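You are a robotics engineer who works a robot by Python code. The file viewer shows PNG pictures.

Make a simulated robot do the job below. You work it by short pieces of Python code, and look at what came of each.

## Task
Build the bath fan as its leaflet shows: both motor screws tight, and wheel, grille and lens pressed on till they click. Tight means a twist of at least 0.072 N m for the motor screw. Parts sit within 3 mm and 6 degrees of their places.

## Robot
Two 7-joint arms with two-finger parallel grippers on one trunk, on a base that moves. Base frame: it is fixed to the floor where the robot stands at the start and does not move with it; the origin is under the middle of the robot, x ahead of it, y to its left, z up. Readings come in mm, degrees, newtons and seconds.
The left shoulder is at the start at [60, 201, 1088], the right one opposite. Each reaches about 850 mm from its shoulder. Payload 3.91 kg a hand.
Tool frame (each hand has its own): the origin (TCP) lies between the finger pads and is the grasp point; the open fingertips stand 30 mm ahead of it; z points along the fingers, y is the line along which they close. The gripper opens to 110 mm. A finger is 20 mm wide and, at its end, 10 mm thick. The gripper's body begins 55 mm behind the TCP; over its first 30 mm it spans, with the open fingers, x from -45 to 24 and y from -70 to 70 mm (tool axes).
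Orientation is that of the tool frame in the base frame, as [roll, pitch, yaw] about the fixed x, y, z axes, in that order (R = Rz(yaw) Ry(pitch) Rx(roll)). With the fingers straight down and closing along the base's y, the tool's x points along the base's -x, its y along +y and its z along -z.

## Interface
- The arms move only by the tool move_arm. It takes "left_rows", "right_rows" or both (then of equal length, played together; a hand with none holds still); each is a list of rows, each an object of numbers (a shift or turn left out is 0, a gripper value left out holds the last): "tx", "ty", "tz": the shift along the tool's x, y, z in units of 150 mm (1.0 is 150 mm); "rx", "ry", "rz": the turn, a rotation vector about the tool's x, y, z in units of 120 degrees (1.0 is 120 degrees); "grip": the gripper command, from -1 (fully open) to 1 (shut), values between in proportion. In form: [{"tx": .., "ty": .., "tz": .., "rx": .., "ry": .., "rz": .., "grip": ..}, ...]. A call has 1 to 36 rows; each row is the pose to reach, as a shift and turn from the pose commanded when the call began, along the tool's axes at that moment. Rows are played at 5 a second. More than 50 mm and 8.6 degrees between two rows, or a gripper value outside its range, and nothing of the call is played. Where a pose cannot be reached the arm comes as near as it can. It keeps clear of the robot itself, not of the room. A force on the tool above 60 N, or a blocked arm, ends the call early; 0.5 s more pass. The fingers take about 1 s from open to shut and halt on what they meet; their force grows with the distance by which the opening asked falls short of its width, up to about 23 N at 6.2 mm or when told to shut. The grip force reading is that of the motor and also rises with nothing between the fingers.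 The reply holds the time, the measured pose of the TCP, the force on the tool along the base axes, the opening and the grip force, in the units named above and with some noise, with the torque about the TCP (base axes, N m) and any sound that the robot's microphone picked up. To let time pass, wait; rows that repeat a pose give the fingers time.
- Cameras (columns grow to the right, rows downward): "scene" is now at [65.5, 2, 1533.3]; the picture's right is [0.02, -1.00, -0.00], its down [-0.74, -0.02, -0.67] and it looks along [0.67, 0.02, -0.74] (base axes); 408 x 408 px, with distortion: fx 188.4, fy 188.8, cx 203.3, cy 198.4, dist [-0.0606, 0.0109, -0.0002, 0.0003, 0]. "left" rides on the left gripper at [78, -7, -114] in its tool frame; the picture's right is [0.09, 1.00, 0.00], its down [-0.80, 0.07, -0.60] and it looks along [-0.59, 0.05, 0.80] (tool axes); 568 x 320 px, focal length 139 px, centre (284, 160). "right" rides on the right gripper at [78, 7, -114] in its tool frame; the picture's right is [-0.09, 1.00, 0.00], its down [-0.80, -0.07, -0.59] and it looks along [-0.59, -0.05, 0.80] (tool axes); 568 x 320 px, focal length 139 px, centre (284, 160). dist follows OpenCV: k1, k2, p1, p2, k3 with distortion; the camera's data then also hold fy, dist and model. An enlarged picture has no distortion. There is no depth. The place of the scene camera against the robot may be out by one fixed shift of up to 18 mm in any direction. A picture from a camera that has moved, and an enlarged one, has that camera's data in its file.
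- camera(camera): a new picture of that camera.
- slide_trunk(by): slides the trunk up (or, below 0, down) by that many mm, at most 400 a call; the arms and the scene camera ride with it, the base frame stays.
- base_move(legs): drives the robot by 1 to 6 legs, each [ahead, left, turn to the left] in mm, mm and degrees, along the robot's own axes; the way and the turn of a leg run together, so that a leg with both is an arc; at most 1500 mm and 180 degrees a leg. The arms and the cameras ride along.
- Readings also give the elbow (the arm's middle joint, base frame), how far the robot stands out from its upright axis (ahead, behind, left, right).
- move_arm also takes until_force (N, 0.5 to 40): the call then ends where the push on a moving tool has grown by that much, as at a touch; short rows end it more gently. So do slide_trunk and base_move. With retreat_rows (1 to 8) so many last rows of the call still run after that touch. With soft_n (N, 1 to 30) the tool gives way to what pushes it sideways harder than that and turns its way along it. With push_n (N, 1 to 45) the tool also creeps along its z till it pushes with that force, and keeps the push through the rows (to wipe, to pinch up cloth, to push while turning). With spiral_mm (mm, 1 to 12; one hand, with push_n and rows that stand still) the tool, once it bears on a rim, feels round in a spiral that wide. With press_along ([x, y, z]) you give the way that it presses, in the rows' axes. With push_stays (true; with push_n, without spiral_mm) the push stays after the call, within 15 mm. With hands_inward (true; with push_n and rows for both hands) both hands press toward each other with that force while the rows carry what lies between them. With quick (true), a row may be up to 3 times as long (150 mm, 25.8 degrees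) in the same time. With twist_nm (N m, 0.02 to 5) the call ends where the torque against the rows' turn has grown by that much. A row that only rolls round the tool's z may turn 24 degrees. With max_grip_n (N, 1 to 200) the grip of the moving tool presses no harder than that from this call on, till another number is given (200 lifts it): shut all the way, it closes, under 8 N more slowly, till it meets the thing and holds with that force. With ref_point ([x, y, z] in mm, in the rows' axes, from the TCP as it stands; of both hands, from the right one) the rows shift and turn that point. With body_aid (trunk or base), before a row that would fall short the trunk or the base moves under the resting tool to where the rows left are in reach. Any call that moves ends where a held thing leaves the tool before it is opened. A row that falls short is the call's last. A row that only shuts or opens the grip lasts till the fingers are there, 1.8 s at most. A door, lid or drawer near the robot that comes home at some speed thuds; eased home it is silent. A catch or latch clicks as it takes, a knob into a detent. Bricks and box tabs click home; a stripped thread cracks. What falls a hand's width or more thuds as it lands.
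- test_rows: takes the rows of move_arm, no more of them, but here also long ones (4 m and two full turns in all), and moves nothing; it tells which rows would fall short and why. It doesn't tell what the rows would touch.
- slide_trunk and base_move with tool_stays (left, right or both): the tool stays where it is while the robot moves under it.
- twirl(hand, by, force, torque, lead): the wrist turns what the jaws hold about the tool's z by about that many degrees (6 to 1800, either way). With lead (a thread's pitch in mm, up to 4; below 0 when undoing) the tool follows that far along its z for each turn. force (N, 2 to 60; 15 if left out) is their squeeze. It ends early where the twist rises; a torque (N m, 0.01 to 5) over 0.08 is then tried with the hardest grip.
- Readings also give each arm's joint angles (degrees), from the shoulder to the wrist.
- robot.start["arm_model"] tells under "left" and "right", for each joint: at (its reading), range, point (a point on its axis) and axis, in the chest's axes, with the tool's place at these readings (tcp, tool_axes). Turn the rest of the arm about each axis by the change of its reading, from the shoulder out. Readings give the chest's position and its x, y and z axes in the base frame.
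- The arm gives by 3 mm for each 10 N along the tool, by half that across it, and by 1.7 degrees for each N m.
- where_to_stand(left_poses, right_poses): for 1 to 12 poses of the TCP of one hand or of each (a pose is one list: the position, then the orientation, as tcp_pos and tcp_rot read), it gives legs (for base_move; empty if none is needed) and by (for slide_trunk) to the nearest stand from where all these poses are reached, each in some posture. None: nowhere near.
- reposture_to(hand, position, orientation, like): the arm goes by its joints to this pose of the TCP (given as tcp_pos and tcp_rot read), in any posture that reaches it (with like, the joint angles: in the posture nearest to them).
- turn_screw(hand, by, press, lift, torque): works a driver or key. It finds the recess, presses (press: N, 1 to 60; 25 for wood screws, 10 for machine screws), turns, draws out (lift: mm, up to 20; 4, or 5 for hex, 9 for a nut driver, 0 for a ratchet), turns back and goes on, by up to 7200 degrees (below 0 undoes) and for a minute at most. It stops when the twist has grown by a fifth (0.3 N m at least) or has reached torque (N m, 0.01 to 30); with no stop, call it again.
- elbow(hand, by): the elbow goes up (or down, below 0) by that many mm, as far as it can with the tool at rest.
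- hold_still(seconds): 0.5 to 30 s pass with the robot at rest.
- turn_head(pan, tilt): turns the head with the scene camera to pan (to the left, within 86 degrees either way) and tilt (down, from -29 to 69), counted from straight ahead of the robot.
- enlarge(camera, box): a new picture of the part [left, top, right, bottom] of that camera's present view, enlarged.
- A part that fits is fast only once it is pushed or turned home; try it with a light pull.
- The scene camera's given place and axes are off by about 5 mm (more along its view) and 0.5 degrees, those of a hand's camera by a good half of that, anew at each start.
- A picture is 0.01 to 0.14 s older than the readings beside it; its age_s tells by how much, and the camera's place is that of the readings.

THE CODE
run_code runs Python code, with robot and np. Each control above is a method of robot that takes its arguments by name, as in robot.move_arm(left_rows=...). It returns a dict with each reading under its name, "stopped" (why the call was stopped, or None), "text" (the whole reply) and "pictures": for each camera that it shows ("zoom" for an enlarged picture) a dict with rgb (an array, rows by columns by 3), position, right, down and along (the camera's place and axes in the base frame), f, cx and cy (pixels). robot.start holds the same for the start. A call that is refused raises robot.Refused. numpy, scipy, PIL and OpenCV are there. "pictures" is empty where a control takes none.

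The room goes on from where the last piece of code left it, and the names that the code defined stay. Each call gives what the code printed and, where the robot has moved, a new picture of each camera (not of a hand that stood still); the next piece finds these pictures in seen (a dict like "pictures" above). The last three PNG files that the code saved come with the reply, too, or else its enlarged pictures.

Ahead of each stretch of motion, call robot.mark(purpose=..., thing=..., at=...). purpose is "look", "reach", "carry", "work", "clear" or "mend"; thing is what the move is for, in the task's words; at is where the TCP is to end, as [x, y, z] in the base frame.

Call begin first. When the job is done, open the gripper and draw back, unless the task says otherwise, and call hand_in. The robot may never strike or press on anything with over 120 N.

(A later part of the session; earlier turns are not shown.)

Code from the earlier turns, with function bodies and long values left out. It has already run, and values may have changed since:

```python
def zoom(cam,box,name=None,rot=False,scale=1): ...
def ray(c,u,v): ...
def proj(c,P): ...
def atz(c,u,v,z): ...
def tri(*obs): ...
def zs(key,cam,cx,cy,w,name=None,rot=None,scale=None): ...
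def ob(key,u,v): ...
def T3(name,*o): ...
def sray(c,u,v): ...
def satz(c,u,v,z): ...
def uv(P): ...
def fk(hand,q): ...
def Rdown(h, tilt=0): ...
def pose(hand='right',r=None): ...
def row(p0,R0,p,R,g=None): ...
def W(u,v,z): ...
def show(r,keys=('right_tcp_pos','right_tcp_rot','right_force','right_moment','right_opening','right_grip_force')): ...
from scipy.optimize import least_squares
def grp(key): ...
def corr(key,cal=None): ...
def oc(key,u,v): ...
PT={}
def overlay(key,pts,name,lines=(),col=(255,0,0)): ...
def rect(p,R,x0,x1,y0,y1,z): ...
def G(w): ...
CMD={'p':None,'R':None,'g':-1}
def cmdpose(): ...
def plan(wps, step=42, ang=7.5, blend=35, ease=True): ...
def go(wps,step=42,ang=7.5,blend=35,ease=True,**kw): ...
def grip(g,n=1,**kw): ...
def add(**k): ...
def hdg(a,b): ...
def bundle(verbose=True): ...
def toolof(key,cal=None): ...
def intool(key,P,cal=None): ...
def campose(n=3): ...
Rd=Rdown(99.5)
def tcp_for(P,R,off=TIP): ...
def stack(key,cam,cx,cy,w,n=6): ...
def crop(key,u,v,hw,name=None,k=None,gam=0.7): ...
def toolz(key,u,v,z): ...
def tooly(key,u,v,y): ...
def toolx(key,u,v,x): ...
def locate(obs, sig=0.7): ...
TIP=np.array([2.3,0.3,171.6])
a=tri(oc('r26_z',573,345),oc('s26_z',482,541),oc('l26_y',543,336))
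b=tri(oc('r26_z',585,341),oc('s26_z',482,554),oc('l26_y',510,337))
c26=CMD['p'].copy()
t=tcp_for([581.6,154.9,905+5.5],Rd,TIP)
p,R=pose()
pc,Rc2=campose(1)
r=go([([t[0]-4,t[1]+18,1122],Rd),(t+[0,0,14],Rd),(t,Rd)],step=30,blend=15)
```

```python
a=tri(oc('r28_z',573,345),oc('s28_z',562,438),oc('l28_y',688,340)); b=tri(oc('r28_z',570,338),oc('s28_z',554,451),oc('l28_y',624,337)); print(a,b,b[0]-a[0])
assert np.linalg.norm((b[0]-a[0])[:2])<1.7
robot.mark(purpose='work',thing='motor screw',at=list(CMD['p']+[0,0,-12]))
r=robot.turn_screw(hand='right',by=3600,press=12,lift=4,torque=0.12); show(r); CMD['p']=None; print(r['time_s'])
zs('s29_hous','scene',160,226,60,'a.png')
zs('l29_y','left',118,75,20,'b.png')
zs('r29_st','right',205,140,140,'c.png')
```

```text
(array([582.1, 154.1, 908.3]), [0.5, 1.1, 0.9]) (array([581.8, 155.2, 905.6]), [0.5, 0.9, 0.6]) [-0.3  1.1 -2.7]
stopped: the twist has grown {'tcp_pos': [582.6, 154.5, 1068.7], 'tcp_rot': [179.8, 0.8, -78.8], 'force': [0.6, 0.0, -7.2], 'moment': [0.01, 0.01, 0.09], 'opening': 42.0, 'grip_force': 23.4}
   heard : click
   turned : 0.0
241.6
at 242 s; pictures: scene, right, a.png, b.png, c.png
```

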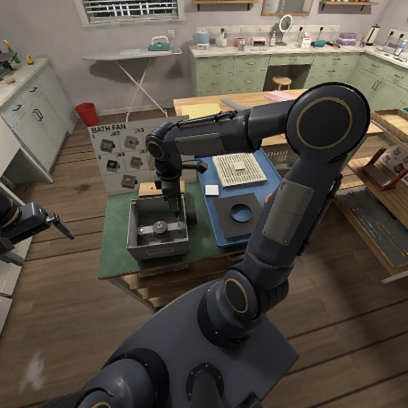

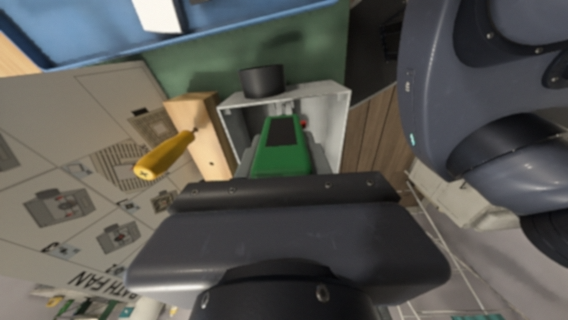

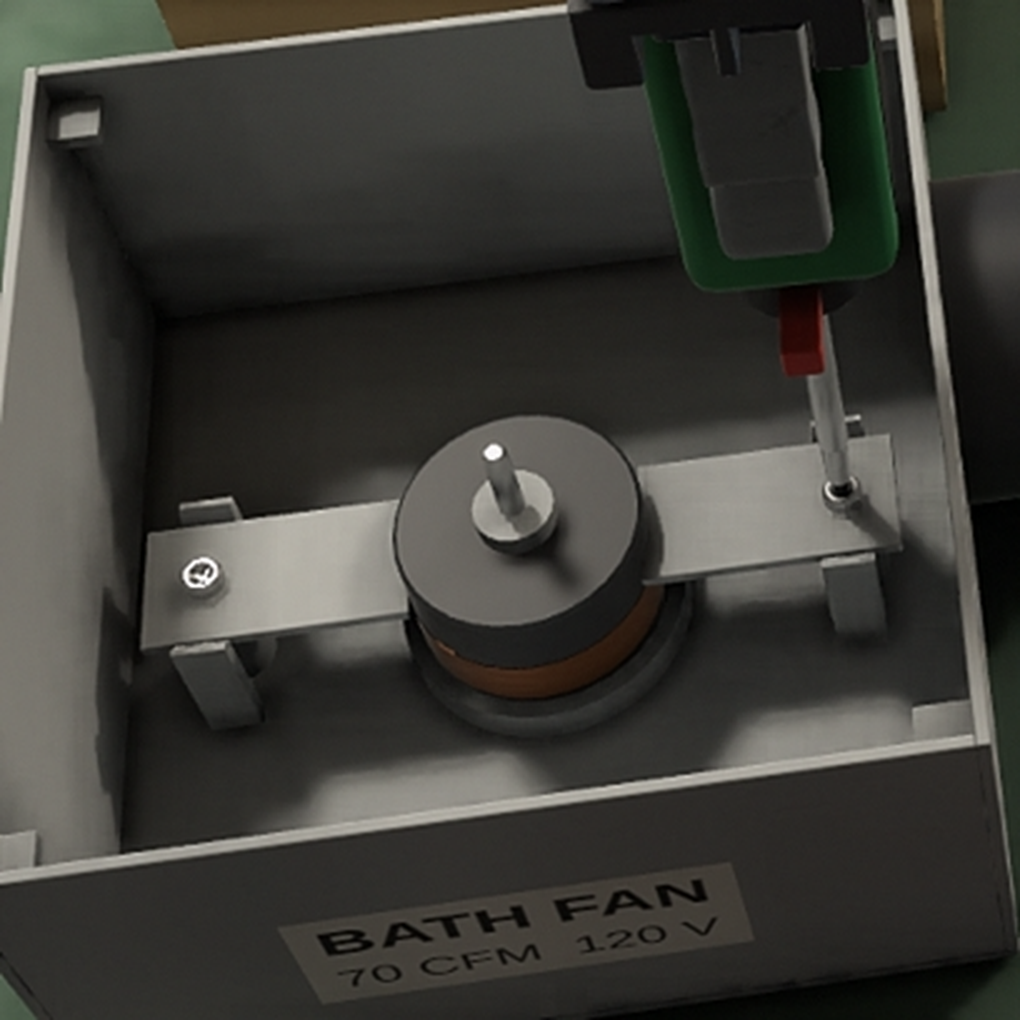

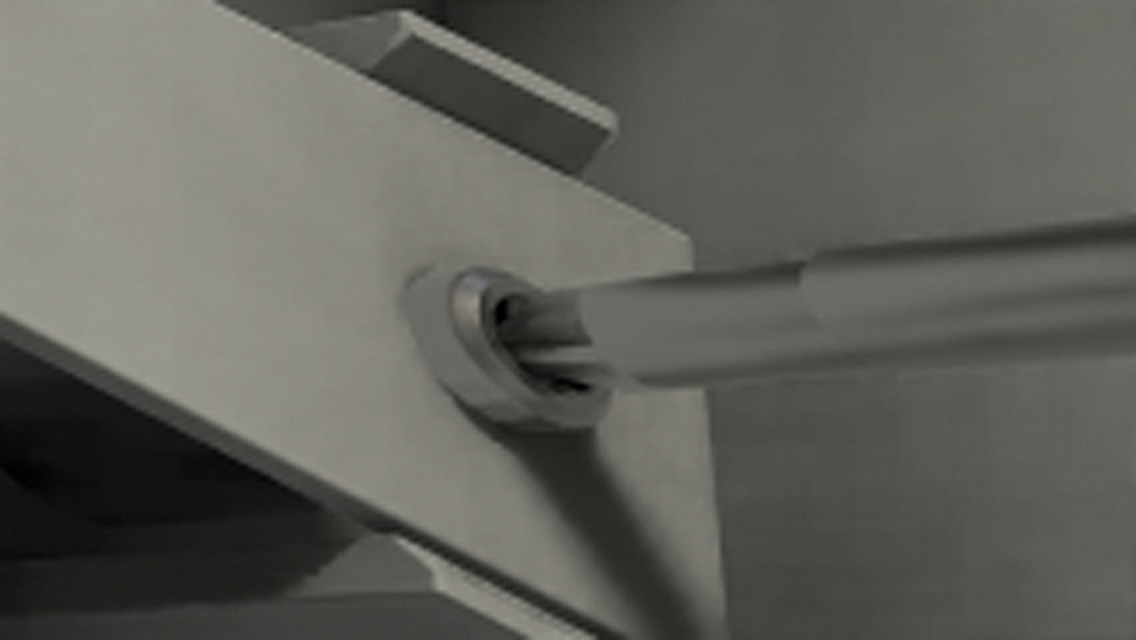

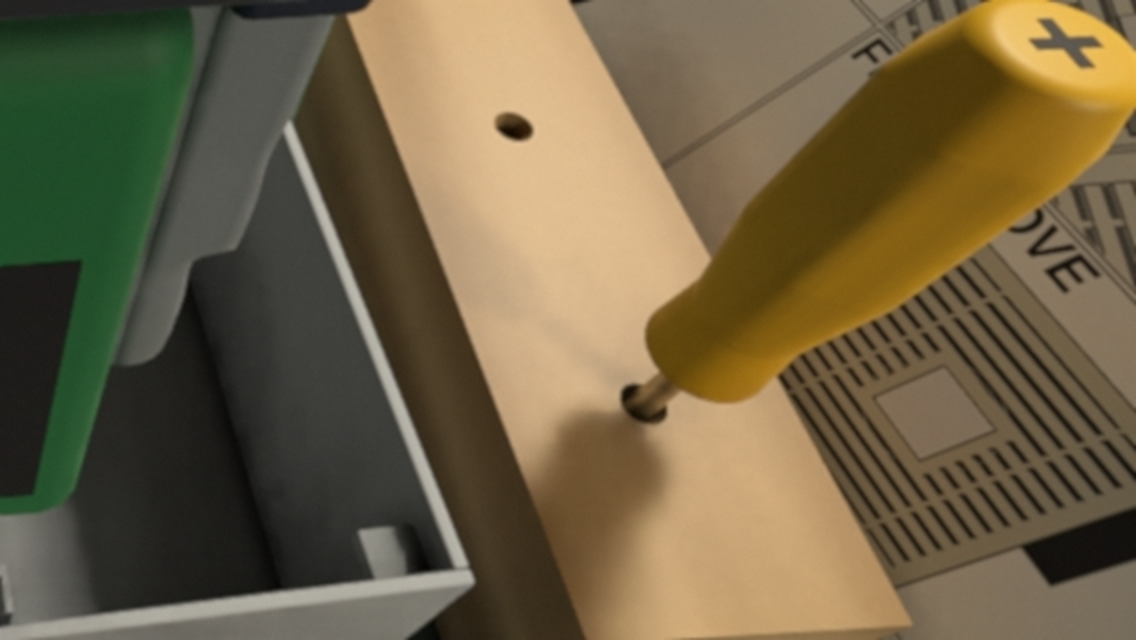

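```python
robot.mark(purpose='work',thing='motor screw',at=r['right_tcp_pos'])
for i in range(2):
    r=robot.hold_still(seconds=0.5); show(r)
```

```text
stopped: None {'tcp_pos': [582.6, 154.6, 1068.8], 'tcp_rot': [179.9, 0.7, -78.7], 'force': [-0.7, -0.7, -7.6], 'moment': [-0.02, 0.03, 0.1], 'opening': 42.0, 'grip_force': 23.0}
   left_mean force : [0.17, -0.03, 0.19]
   right_mean force : [-0.37, -0.17, -7.88]
stopped: None {'tcp_pos': [582.7, 154.6, 1068.9], 'tcp_rot': [179.8, 0.7, -78.9], 'force': [0.0, 0.0, -8.1], 'moment': [-0.02, 0.03, 0.07], 'opening': 42.0, 'grip_force': 23.2}
   left_mean force : [-0.18, 0.09, -0.17]
   right_mean force : [-0.23, -0.3, -7.65]
at 243 s; pictures: scene
```

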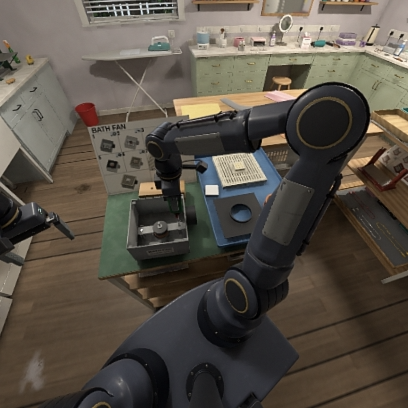

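```python
t=tcp_for([731.3,293.1,929+7],Rd,TIP)
robot.mark(purpose='carry',thing='electric driver',at=[t[0],t[1],1036])
r=robot.move_arm(right_rows=[dict(tz=-d/150) for d in (3,10,25,45,60)]); show(r)
p,R=pose(); pc,Rc2=campose(1); CMD['p']=(p+pc)/2; CMD['R']=R
r=go([([600,185,1160],Rd),([690,285,1158],Rd),([t[0],t[1],1148],Rd),(t,Rd)],step=38,blend=30)
zs('r30_z','right',284,106,20,'a.png')
zs('l30_tip','left',150,160,60,'b.png')
zs('s30_hous','scene',160,226,72,'c.png')
```

```text
stopped: None {'tcp_pos': [583.2, 155.1, 1128.8], 'tcp_rot': [179.8, 0.7, -79.0], 'force': [-0.4, -0.3, -3.8], 'moment': [0.0, -0.03, -0.01], 'opening': 42.0, 'grip_force': 22.7}
   right joints allow a turn about the tool's z of : [210.0, -140.0]
10 rows
stopped: None {'tcp_pos': [727.1, 292.6, 1109.3], 'tcp_rot': [-180.0, 0.2, -80.4], 'force': [0.3, 0.3, -3.5], 'moment': [0.01, 0.0, 0.0], 'opening': 42.0, 'grip_force': 23.2}
   right joints allow a turn about the tool's z of : [230.0, -140.0]
  err [-4.1 -2.8  1.7]
at 247 s; pictures: scene, right, a.png, b.png, c.png
```

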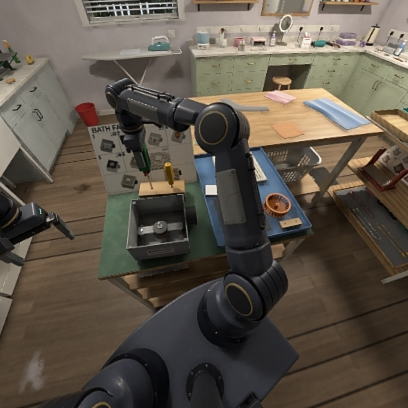

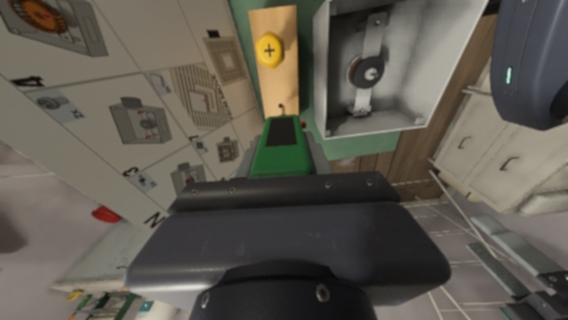

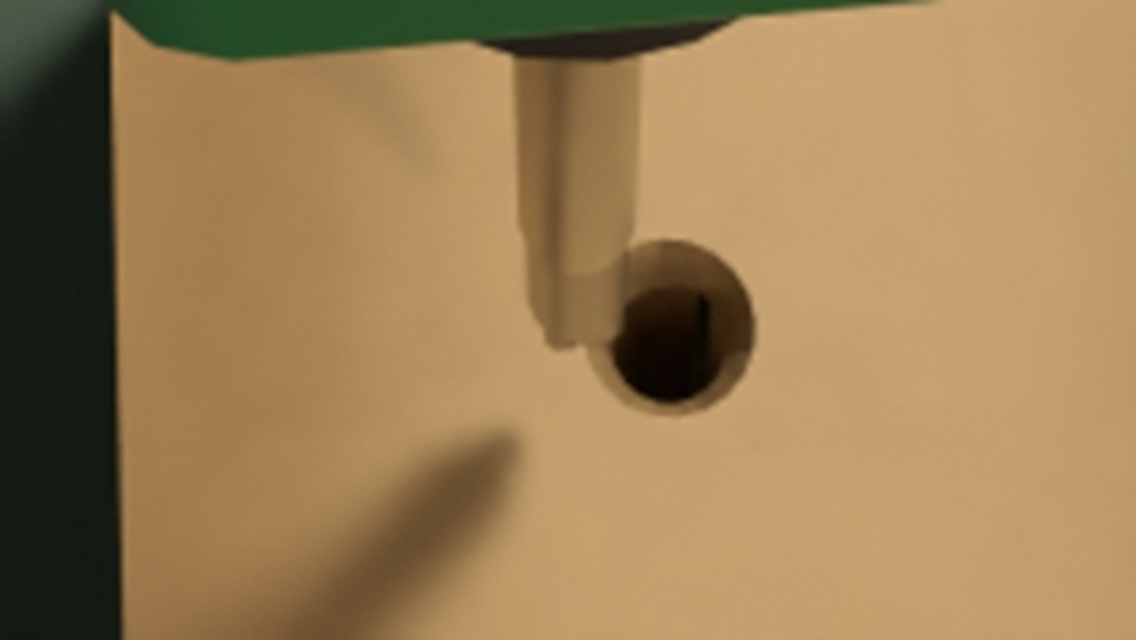

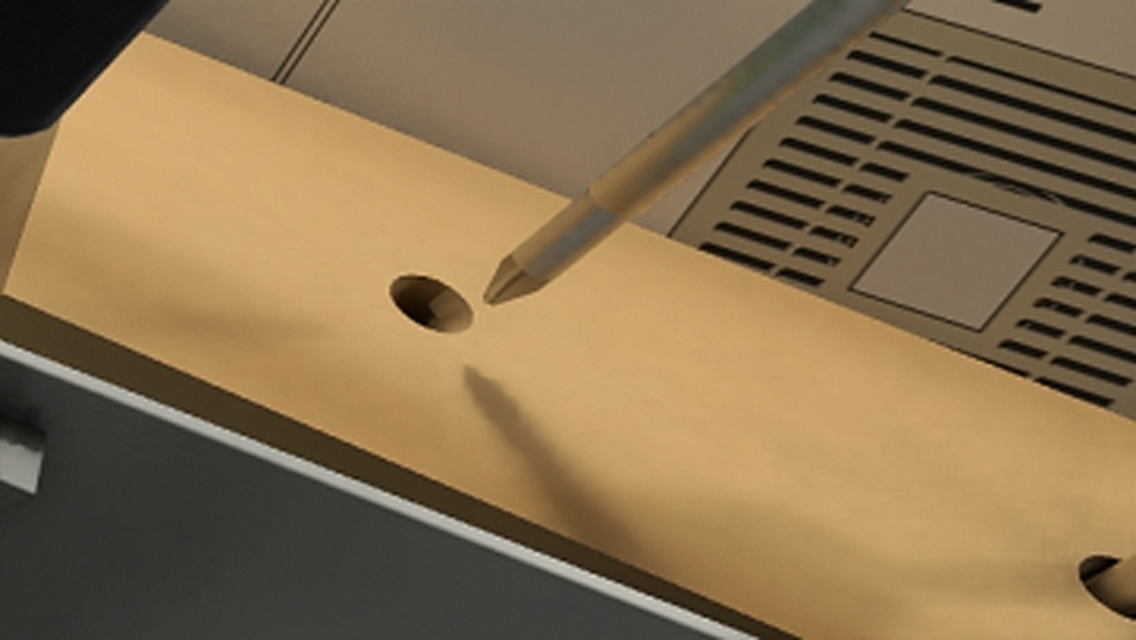

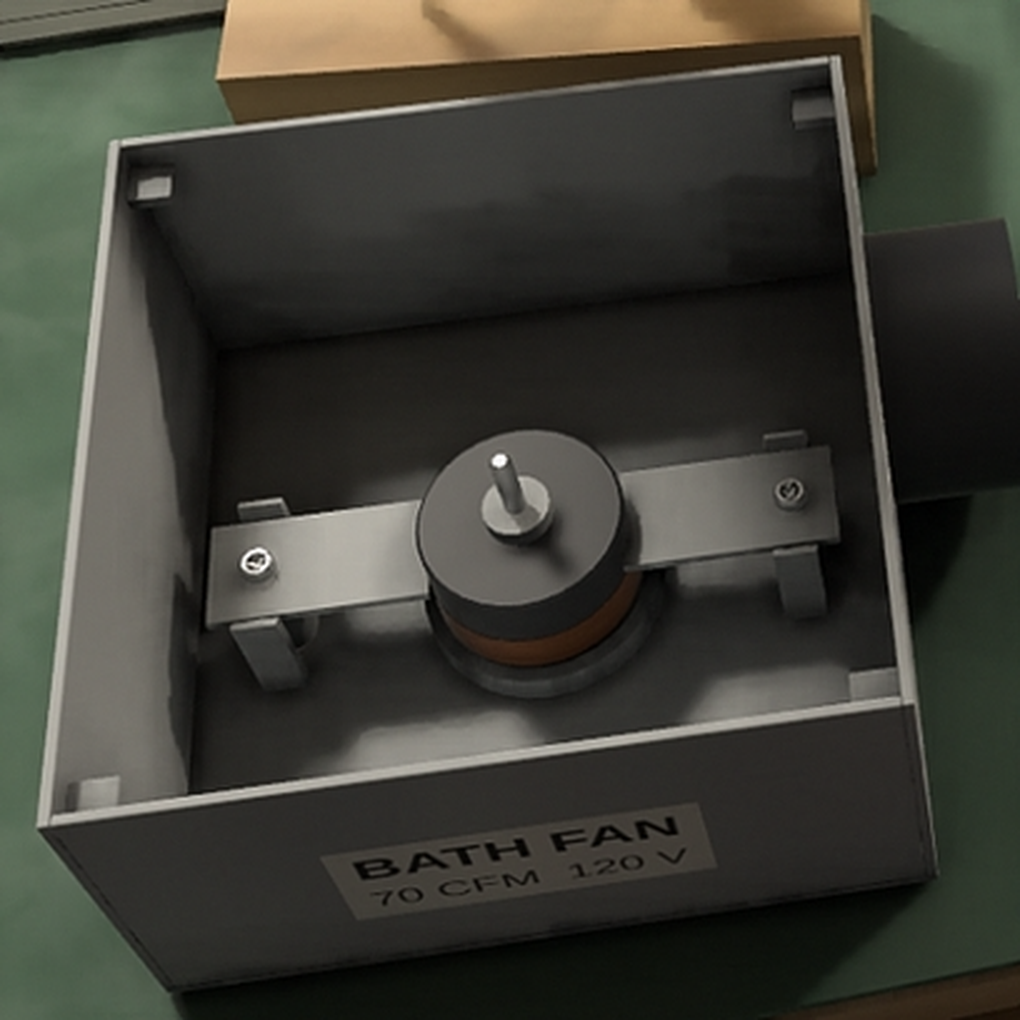

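```python
a=tri(oc('r30_z',573,345),oc('l30_tip',487,302)); b=tri(oc('r30_z',669,327),oc('l30_tip',431,304)); print(a,b,b[0]-a[0]); need=b[0]-a[0]
def circ(c,r,z=None,n=72,R=np.eye(3)):
    c=np.array(c,float).copy()
    if z is not None: c[2]=z
    return [c+R@np.array([r*np.cos(t),r*np.sin(t),0]) for t in np.linspace(0,2*np.pi,n)]
h=PT['hub']; L=[circ(h,50,899),circ(h,8),circ(h,50,862),circ(h,8,864)]
overlay('r16_w',[h],'a.png',L); overlay('s2_wheel',[h],'b.png',L)
```

```text
(array([727.3, 289.9, 938.7]), [1.3, 1.3]) (array([733. , 293.5, 930.1]), [0.9, 0.9]) [ 5.7  3.6 -8.6]
at 247 s; pictures: a.png, b.png
```

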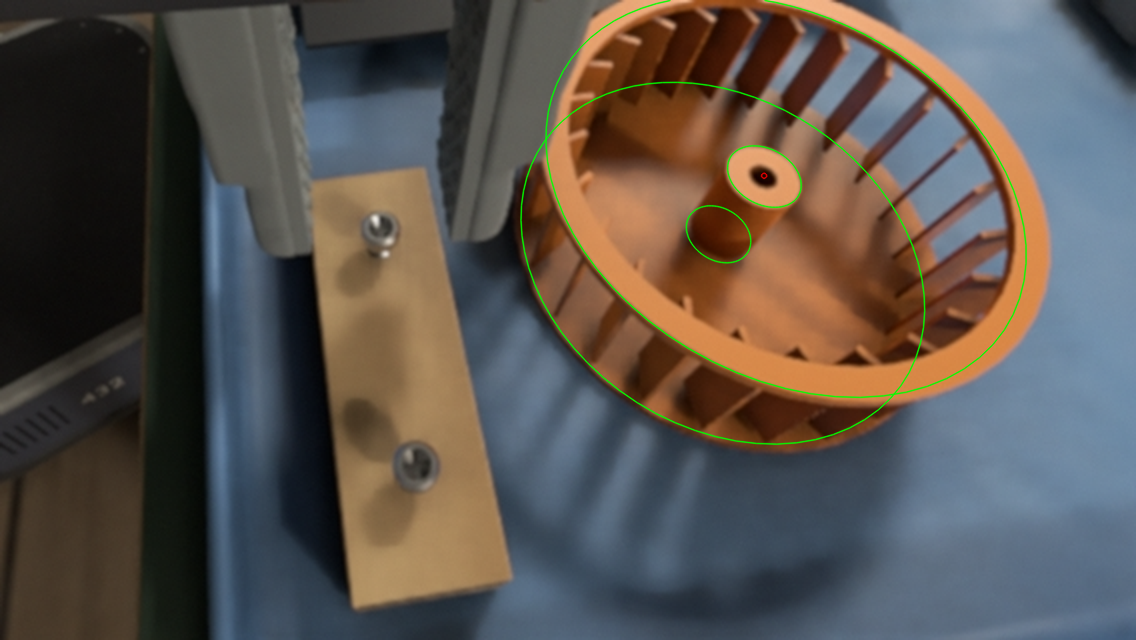

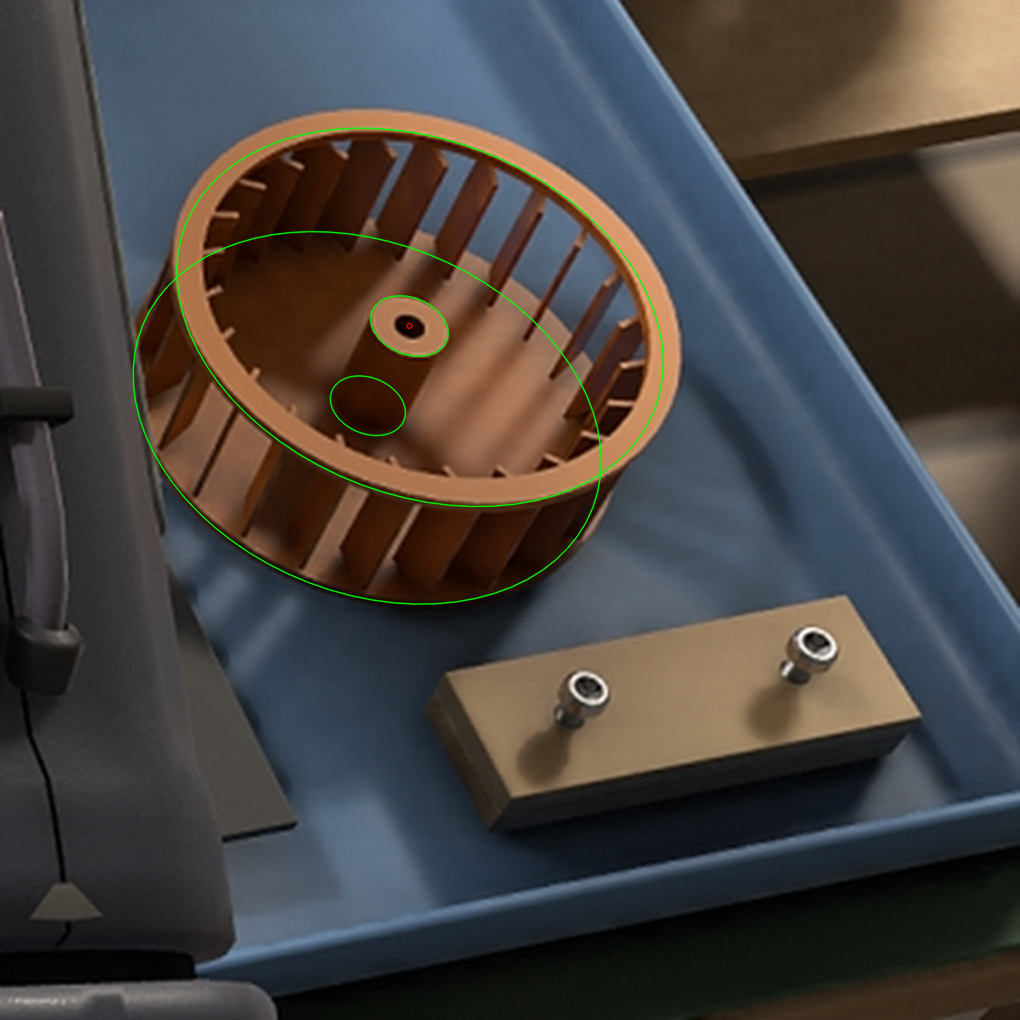

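```python
c=CMD['p']+[4.8,3.0,0]
robot.mark(purpose='carry',thing='electric driver',at=[732.5,295.8,1036])
r=go([(c+[0,0,-5],Rd),(c+[0,0,-18],Rd)],step=4,blend=2,ease=False,until_force=5)
assert not r['stopped']
r=go([(c+[0,0,-72.8],Rd)],step=16)
assert not r['stopped'] and r['right_force'][2]<4
robot.mark(purpose='clear',thing='electric driver',at=[732.5,295.8,1135])
r=grip(G(60))
CMD['p']=CMD['p']+[-3,-2,1]
t=np.array([*PT['hub'][:2],940])
robot.mark(purpose='reach',thing='wheel',at=[t[0],t[1],901])
r=go([(CMD['p']+[0,0,98],Rd),([695,200,1134],Rd),([705,-150,1040],Rd,G(36)),(t+[0,0,45],Rd),(t,Rd)],blend=22)
zs('r31_z','right',284,125,200,'a.png')
zs('s31_drv','scene',158,175,68,'b.png')
```

```text
6 rows
stopped: None {'tcp_pos': [734.2, 295.9, 1092.6], 'tcp_rot': [180.0, -0.3, -80.4], 'force': [-0.2, -1.8, -1.7], 'moment': [-0.17, -0.06, -0.02], 'opening': 42.0, 'grip_force': 23.1}
   right joints allow a turn about the tool's z of : [230.0, -140.0]
  err [-1.8 -2.5  3. ]
6 rows
stopped: None {'tcp_pos': [734.4, 295.9, 1036.1], 'tcp_rot': [179.9, -0.2, -80.4], 'force': [0.2, -1.0, 1.5], 'moment': [-0.22, 0.09, 0.03], 'opening': 42.0, 'grip_force': 23.0}
   right joints allow a turn about the tool's z of : [250.0, -140.0]
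  err [-1.6 -2.5  1.3]
stopped: None {'tcp_pos': [733.9, 296.1, 1036.4], 'tcp_rot': [179.9, -0.1, -80.3], 'force': [0.4, 0.1, 0.2], 'moment': [-0.04, -0.01, -0.02], 'opening': 59.9, 'grip_force': 0.2}
   left_mean force : [-0.14, 0.1, 0.02]
   right_mean force : [0.4, -0.33, -0.31]
   right joints allow a turn about the tool's z of : [250.0, -140.0]
20 rows
stopped: None {'tcp_pos': [718.4, -240.6, 937.4], 'tcp_rot': [-180.0, 0.0, -80.3], 'force': [-0.7, 0.4, -0.1], 'moment': [-0.01, 0.0, -0.02], 'opening': 36.0, 'grip_force': 0.1}
   right joints allow a turn about the tool's z of : [340.0, -70.0]
  err [ 3.1  1.6 -2.6]
at 256 s; pictures: scene, right, a.png, b.png
```

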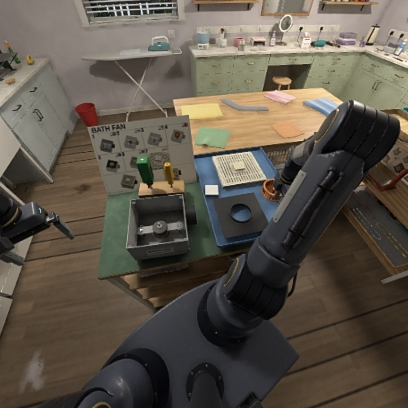

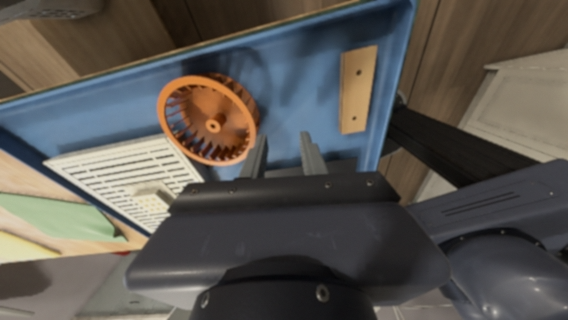

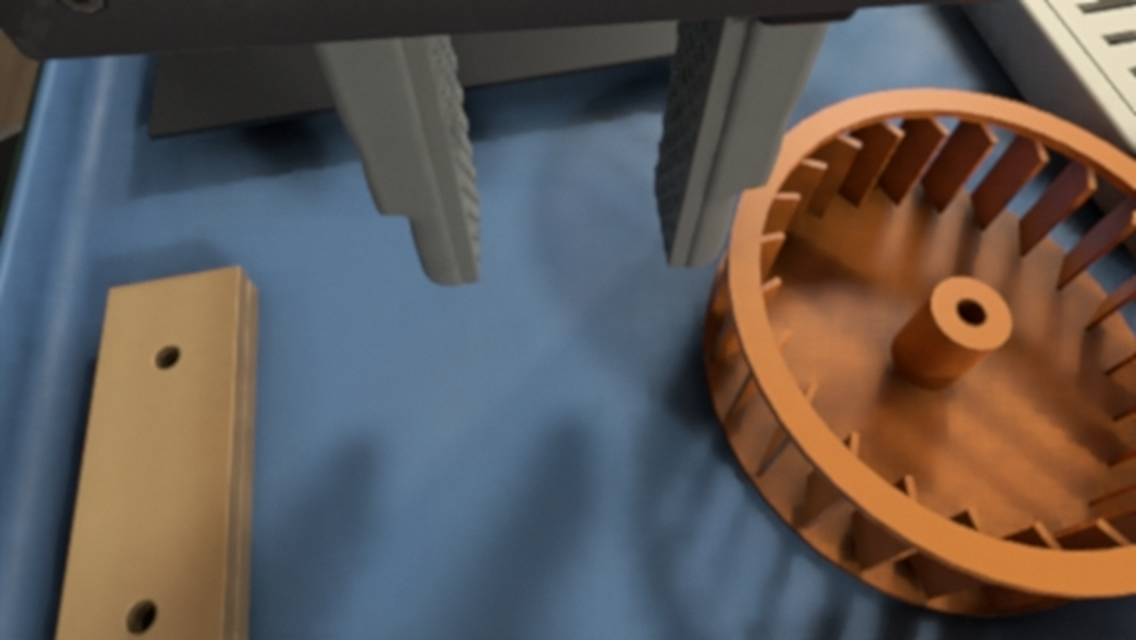

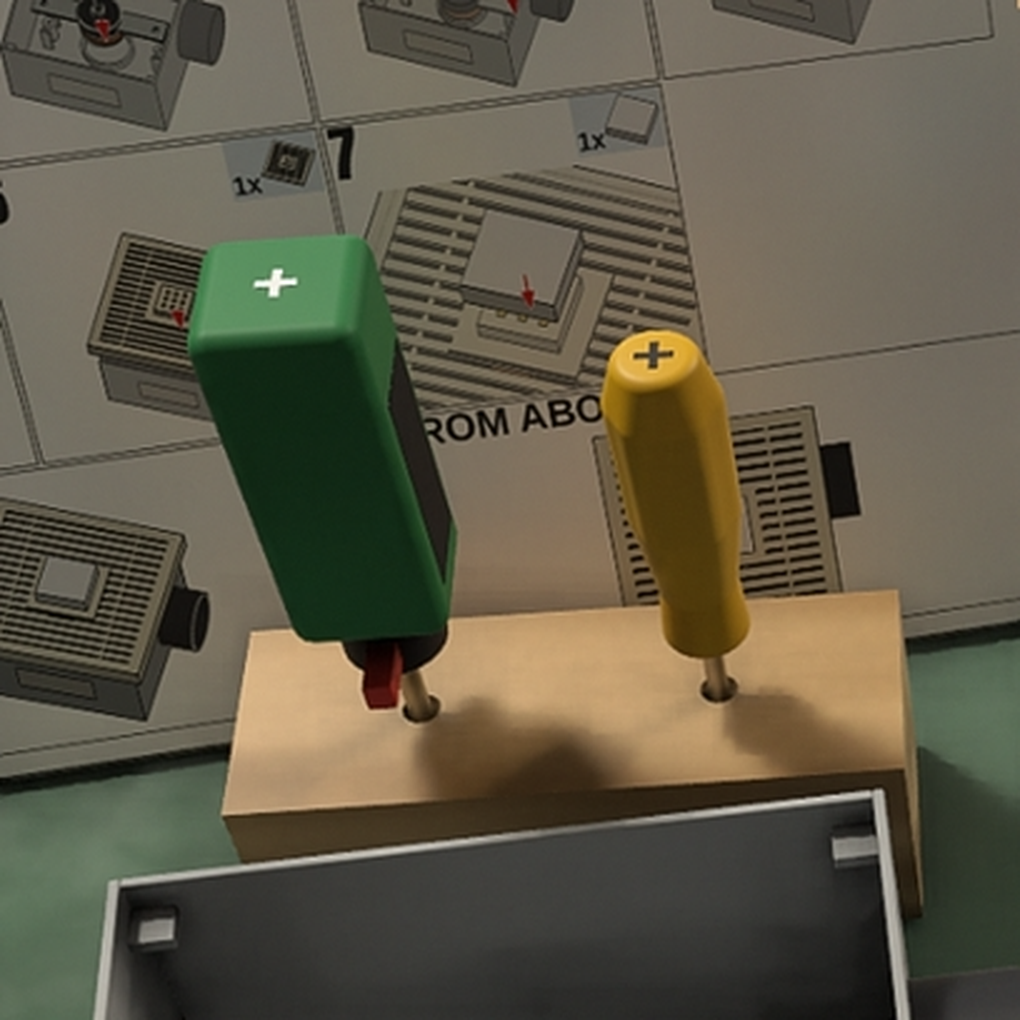

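```python
print(r['text'][-250:])
zs('r31_w','right',212,120,200,'a.png')
zs('s31_tray','scene',245,195,110,'b.png')
p,R=locate([('bkBL','r31_z',241,266),('bkFL','r31_z',107,289)]); print(p)
print(atz(*oc('r31_z',971,312),PT['hub'][2]))
```

```text
2.0, 58.0]
robot x, y, heading: [158.7, 43.4, 39.7]
stands out: [464.0, 287.0, 356.0, 668.0]
chest position: [160.0, 46.8, 1087.9]
chest axes: [[0.7686, 0.6397, -0.0012], [-0.6397, 0.7687, 0.0009], [0.0015, 0.0001, 1.0]]
head pan, tilt: [-35.9, 52.0]
locate r31 [-0.11  1.08 -2.2   0.01 -0.04 -0.04] [ 0.65 -0.19 -0.61  0.16]
[ 716.93963328 -239.52210606  934.09670955]
[ 800.73975728 -245.16494956  893.33387076]
at 256 s; pictures: a.png, b.png
```

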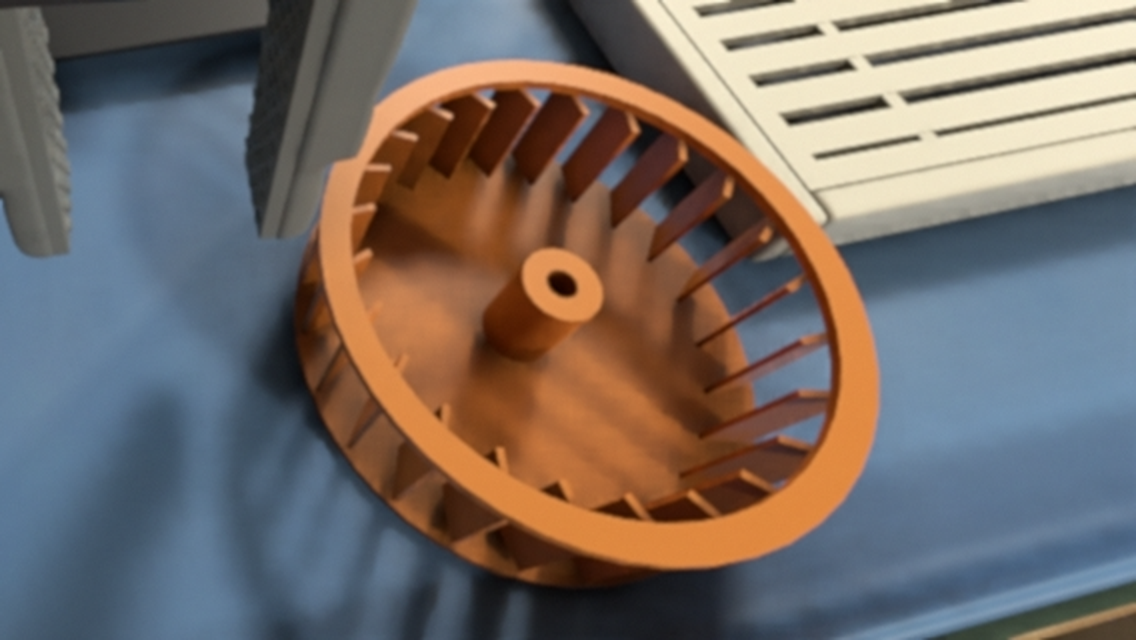

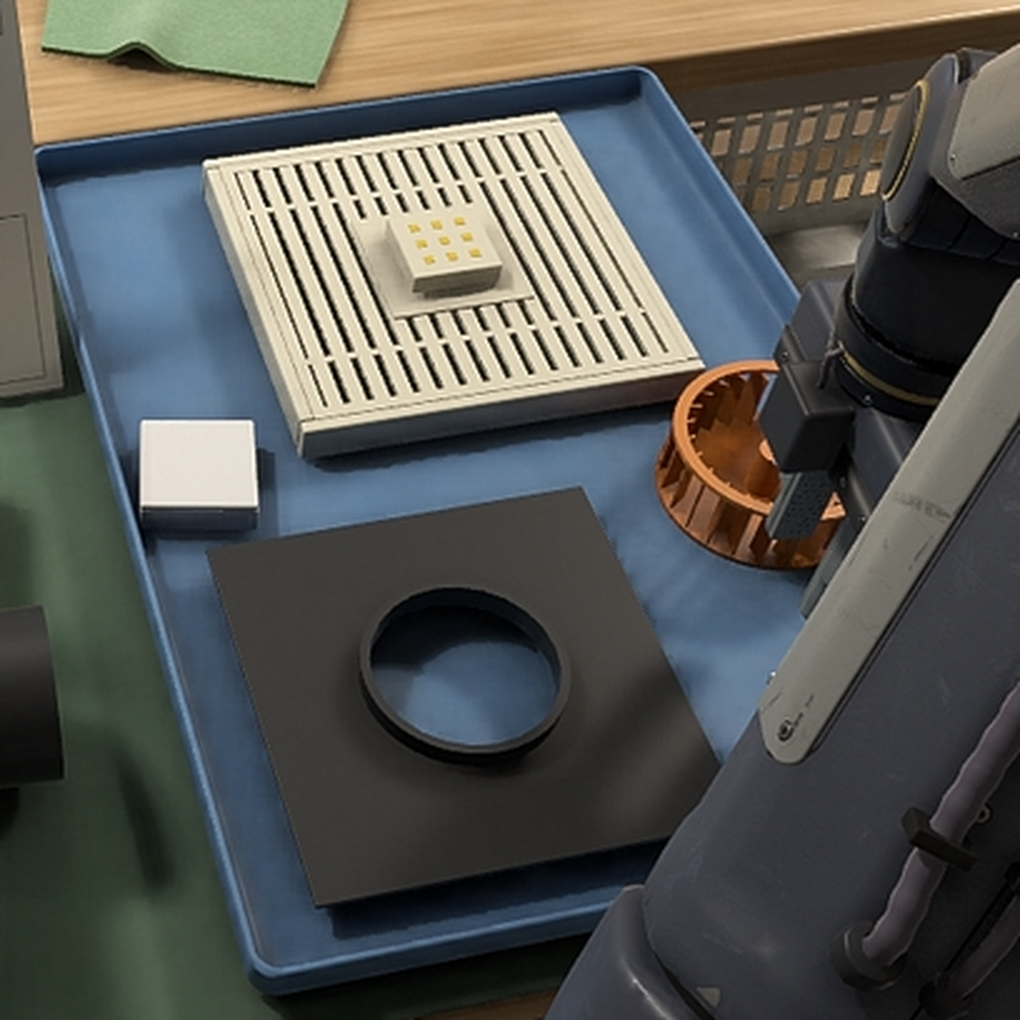

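```python
CMD['p']=np.array([717.8,-240.2,936.2])
t=np.array([801.3,-245.4,936])
robot.mark(purpose='reach',thing='wheel',at=[t[0],t[1],901])
r=go([([728,-241,953],Rd),([790,-245,953],Rd),(t,Rd)],step=22,blend=15)
zs('r32_z','right',284,120,220,'a.png')
```

```text
7 rows
stopped: None {'tcp_pos': [801.7, -246.1, 938.8], 'tcp_rot': [179.9, 0.0, -80.3], 'force': [0.9, -1.0, 0.3], 'moment': [-0.02, 0.01, 0.04], 'opening': 36.0, 'grip_force': 0.0}
   right joints allow a turn about the tool's z of : [330.0, -70.0]
  err [ 0.4 -0.7  2.8]
at 258 s; pictures: scene, right, a.png
```

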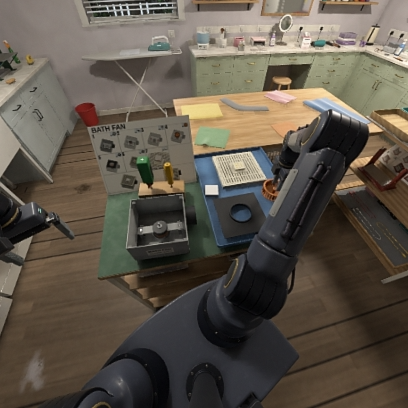

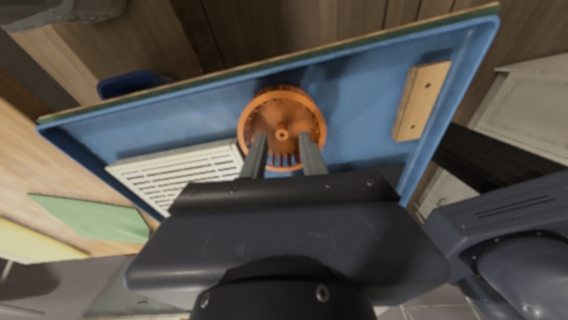

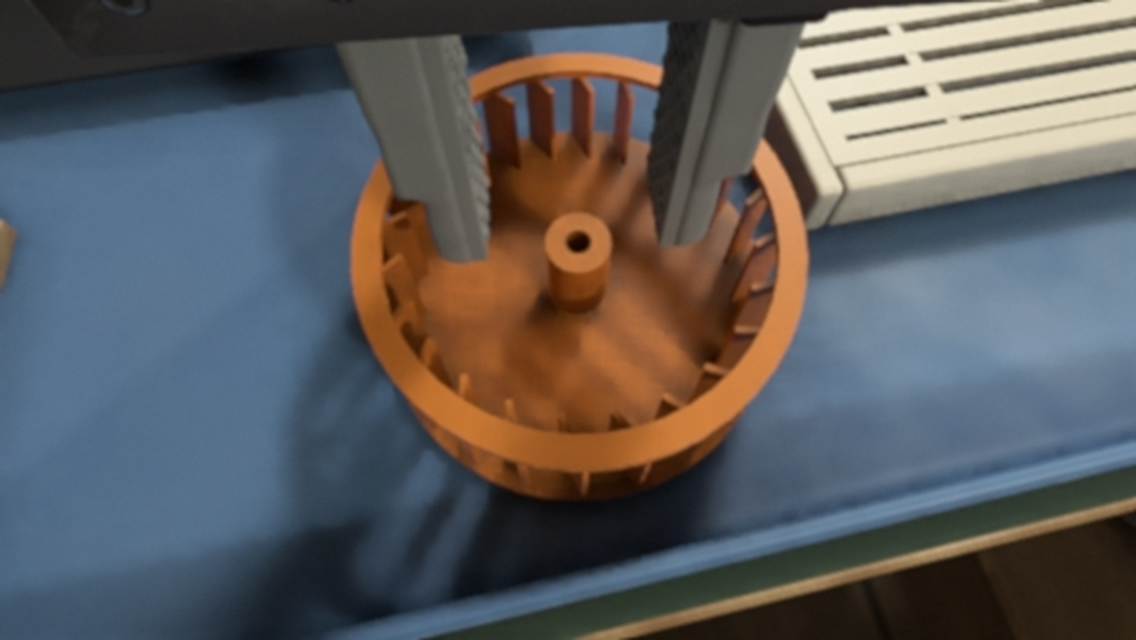

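```python
h=atz(*oc('r32_z',578,241),893.3); d=intool('r32_z',h); print(h,d,tri(oc('r32_z',578,241),oc('r31_z',971,312)))
assert np.abs(d[:2]).max()<4
c=CMD['p']+Rd@np.array([d[0]*.8,d[1]*.8,d[2]-8])
robot.mark(purpose='reach',thing='wheel',at=list(c))
r=go([(c+[0,0,18],Rd),(c,Rd)],step=12,blend=8)
assert not r['stopped'] and abs(r['right_force'][2])<2
r=grip(1)
assert 13<r['right_opening']<18
zs('r33a_z','right',284,130,220,'c.png')
t=np.array([565.1,225.5,981.])
robot.mark(purpose='carry',thing='wheel',at=[565.1,225.5,952])
r=go([(c+[0,0,50],Rd),([740,-130,1030],Rd),([600,150,1040],Rd),([t[0],t[1],1035],Rd),(t,Rd)],blend=35)
zs('r33_z','right',284,120,284,'a.png')
zs('s33_hous','scene',160,226,72,'b.png')
zs('l33_z','left',140,95,160,'c.png')
```

```text
[ 803.11902128 -244.83447269  893.3       ] [-0.49237189 -1.94452073 44.74044475] (array([ 803. , -242.9,  889. ]), [0.2, 0.2])
5 rows
stopped: None {'tcp_pos': [802.4, -245.3, 901.0], 'tcp_rot': [179.8, 0.1, -80.4], 'force': [-0.1, 0.4, -1.1], 'moment': [-0.03, -0.01, 0.0], 'opening': 36.0, 'grip_force': 0.0}
   right joints allow a turn about the tool's z of : [330.0, -70.0]
  err [-0.4 -0.5  1.7]
stopped: None {'tcp_pos': [801.9, -246.9, 903.0], 'tcp_rot': [179.7, 0.1, -80.4], 'force': [0.1, 0.4, -0.2], 'moment': [-0.03, 0.04, -0.03], 'opening': 14.9, 'grip_force': 22.4}
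   left_mean force : [0.05, 0.31, -0.11]
   right_mean force : [-0.07, 0.15, 0.34]
   right joints allow a turn about the tool's z of : [330.0, -70.0]
18 rows
stopped: None {'tcp_pos': [564.3, 223.9, 985.5], 'tcp_rot': [179.8, 0.0, -80.4], 'force': [-0.8, -0.5, -0.6], 'moment': [-0.01, 0.0, -0.01], 'opening': 14.9, 'grip_force': 23.4}
   right joints allow a turn about the tool's z of : [270.0, -170.0]
  err [-0.8 -1.6  4.5]
at 265 s; pictures: scene, right, a.png, b.png, c.png
```

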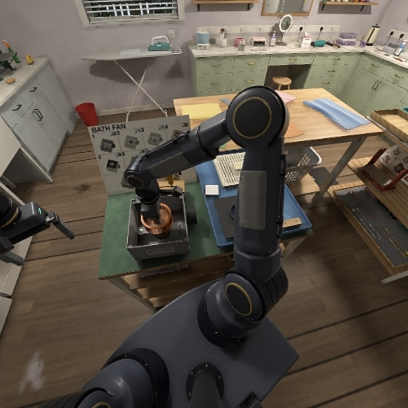

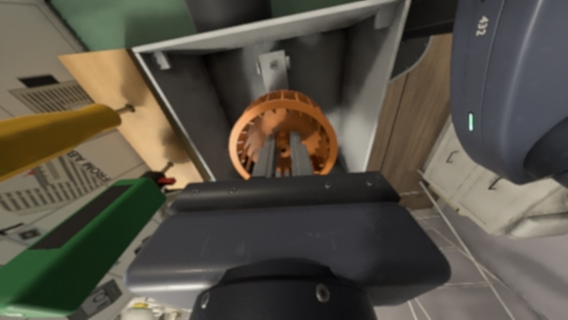

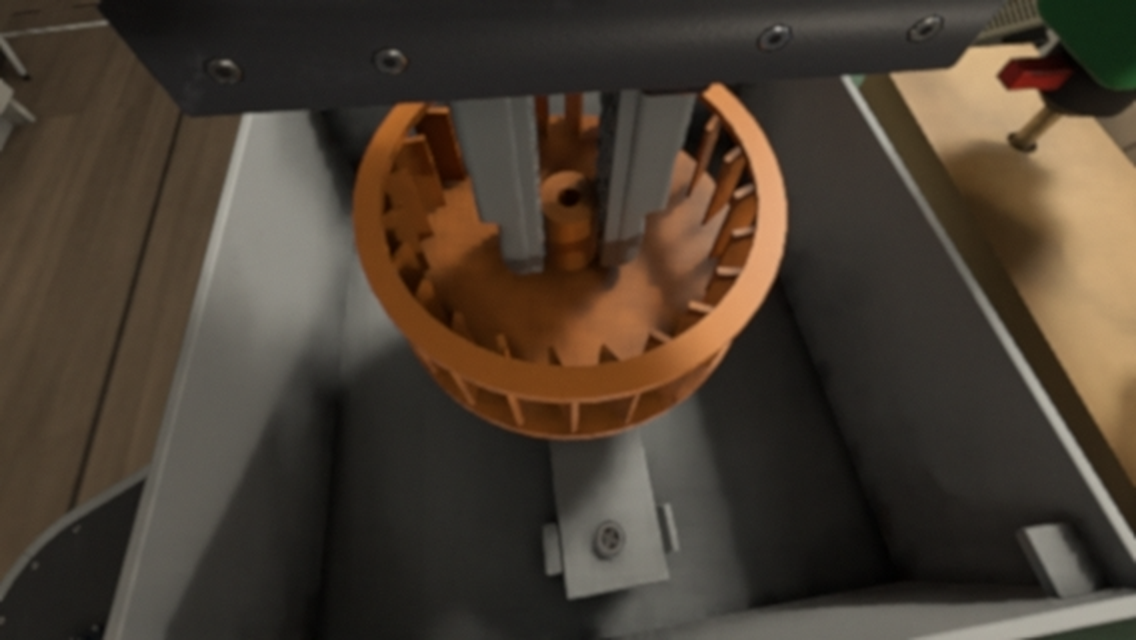

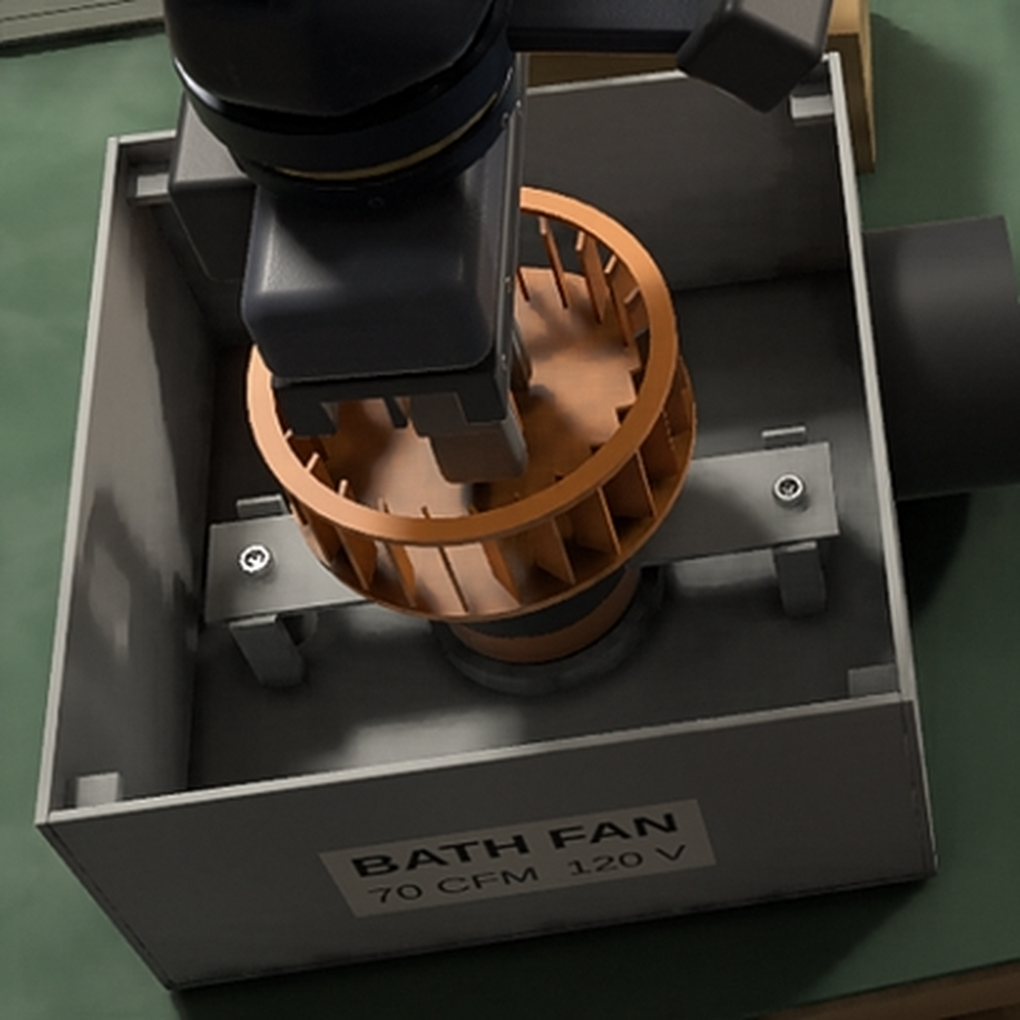

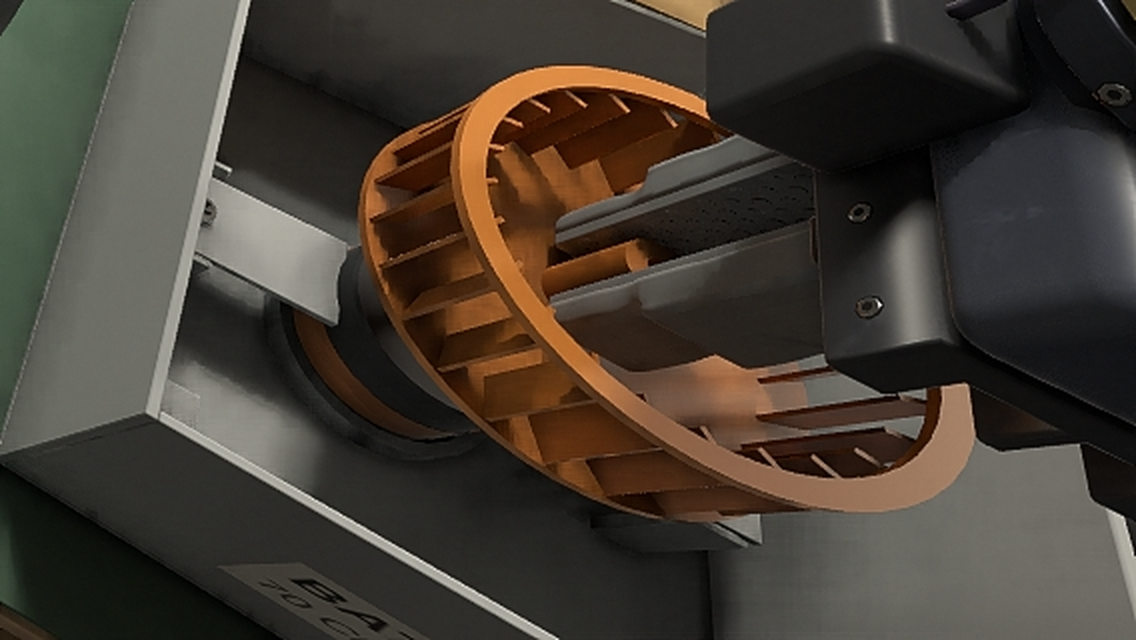

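```python
PT['headR']=np.array([*PT['bossR'][:2],899.7]); PT['headL']=np.array([*PT['bossL'][:2],899.7])
locate([('hFL','s33_hous',35,824),('hBR','s33_hous',838,53),('hBL','s33_hous',108,138),('hFR','s33_hous',913,699),('headR','s33_hous',789,487),('headL','s33_hous',254,558)])
locate([('hFL','l33_z',146,411),('headL','l33_z',206,209)])
zs('r33_c','right',272,45,290,'c.png')
p,R=locate([('headR','r33_z',610,540)]); print(p)
def fitcirc(obs,c0,r0,rs=None):
    def res(x):
        o=[np.linalg.norm((atz(*oc(k,u,v),x[2])-x[:3])[:2])-x[3] for k,u,v in obs]
        return o+([(x[3]-r0)/rs*.3] if rs else [])
    s=least_squares(res,[*c0,r0]); print('circle',s.x.round(2),np.round(s.fun,1)); return s.x
x=fitcirc([('s33_hous',247,385),('s33_hous',677,340),('s33_hous',430,540),('s33_hous',530,188),('l33_z',565,66),('l33_z',460,165),('l33_z',973,430),('l33_z',870,512),('r33_z',353,215),('r33_z',788,215),('r33_z',575,398)],[565,225,984],52)
print('hub by hand cam',atz(*oc('r33_z',569,196),x[2]-9),intool('r33_z',x[:3]),PT['shaft'],PT['col'])
L=[circ(x[:3],x[3]),circ(x[:3],x[3],x[2]-40)]
overlay('s33_hous',[PT['shaft']],'a.png',L); overlay('r33_z',[PT['shaft']],'b.png',L); overlay('l33_z',[PT['shaft']],'c.png',L)
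```

```text
locate s33 [-0.31 -0.21 -0.06 -0.06 -0.02  0.13] [ 0.18 -0.08 -0.22 -0.51 -0.03 -0.23  0.04  0.05 -0.27  0.41  0.28  0.38]
locate l33 [-1.82 -0.32  1.47  0.18  0.02  0.31] [-0.43 -0.61  0.49  0.62]
locate r33 [-0.43 -0.47 -0.04 -0.01  0.01 -0.  ] [ 0.02 -0.02]
[563.08516593 224.28420559 984.45633371]
circle [563.2  224.21 986.35  51.96] [ 0.   0.7  0.  -0.1  0.1 -0.1 -0.2  0.2 -0.   0.  -0.7]
hub by hand cam [562.883854   224.27087656 977.35324973] [ 0.08501942 -0.10209776 -1.89692179] [565.28785582 225.4342578  934.5992688 ] [564.86853498 225.64889738 911.81801698]
at 265 s; pictures: a.png, b.png, c.png
```

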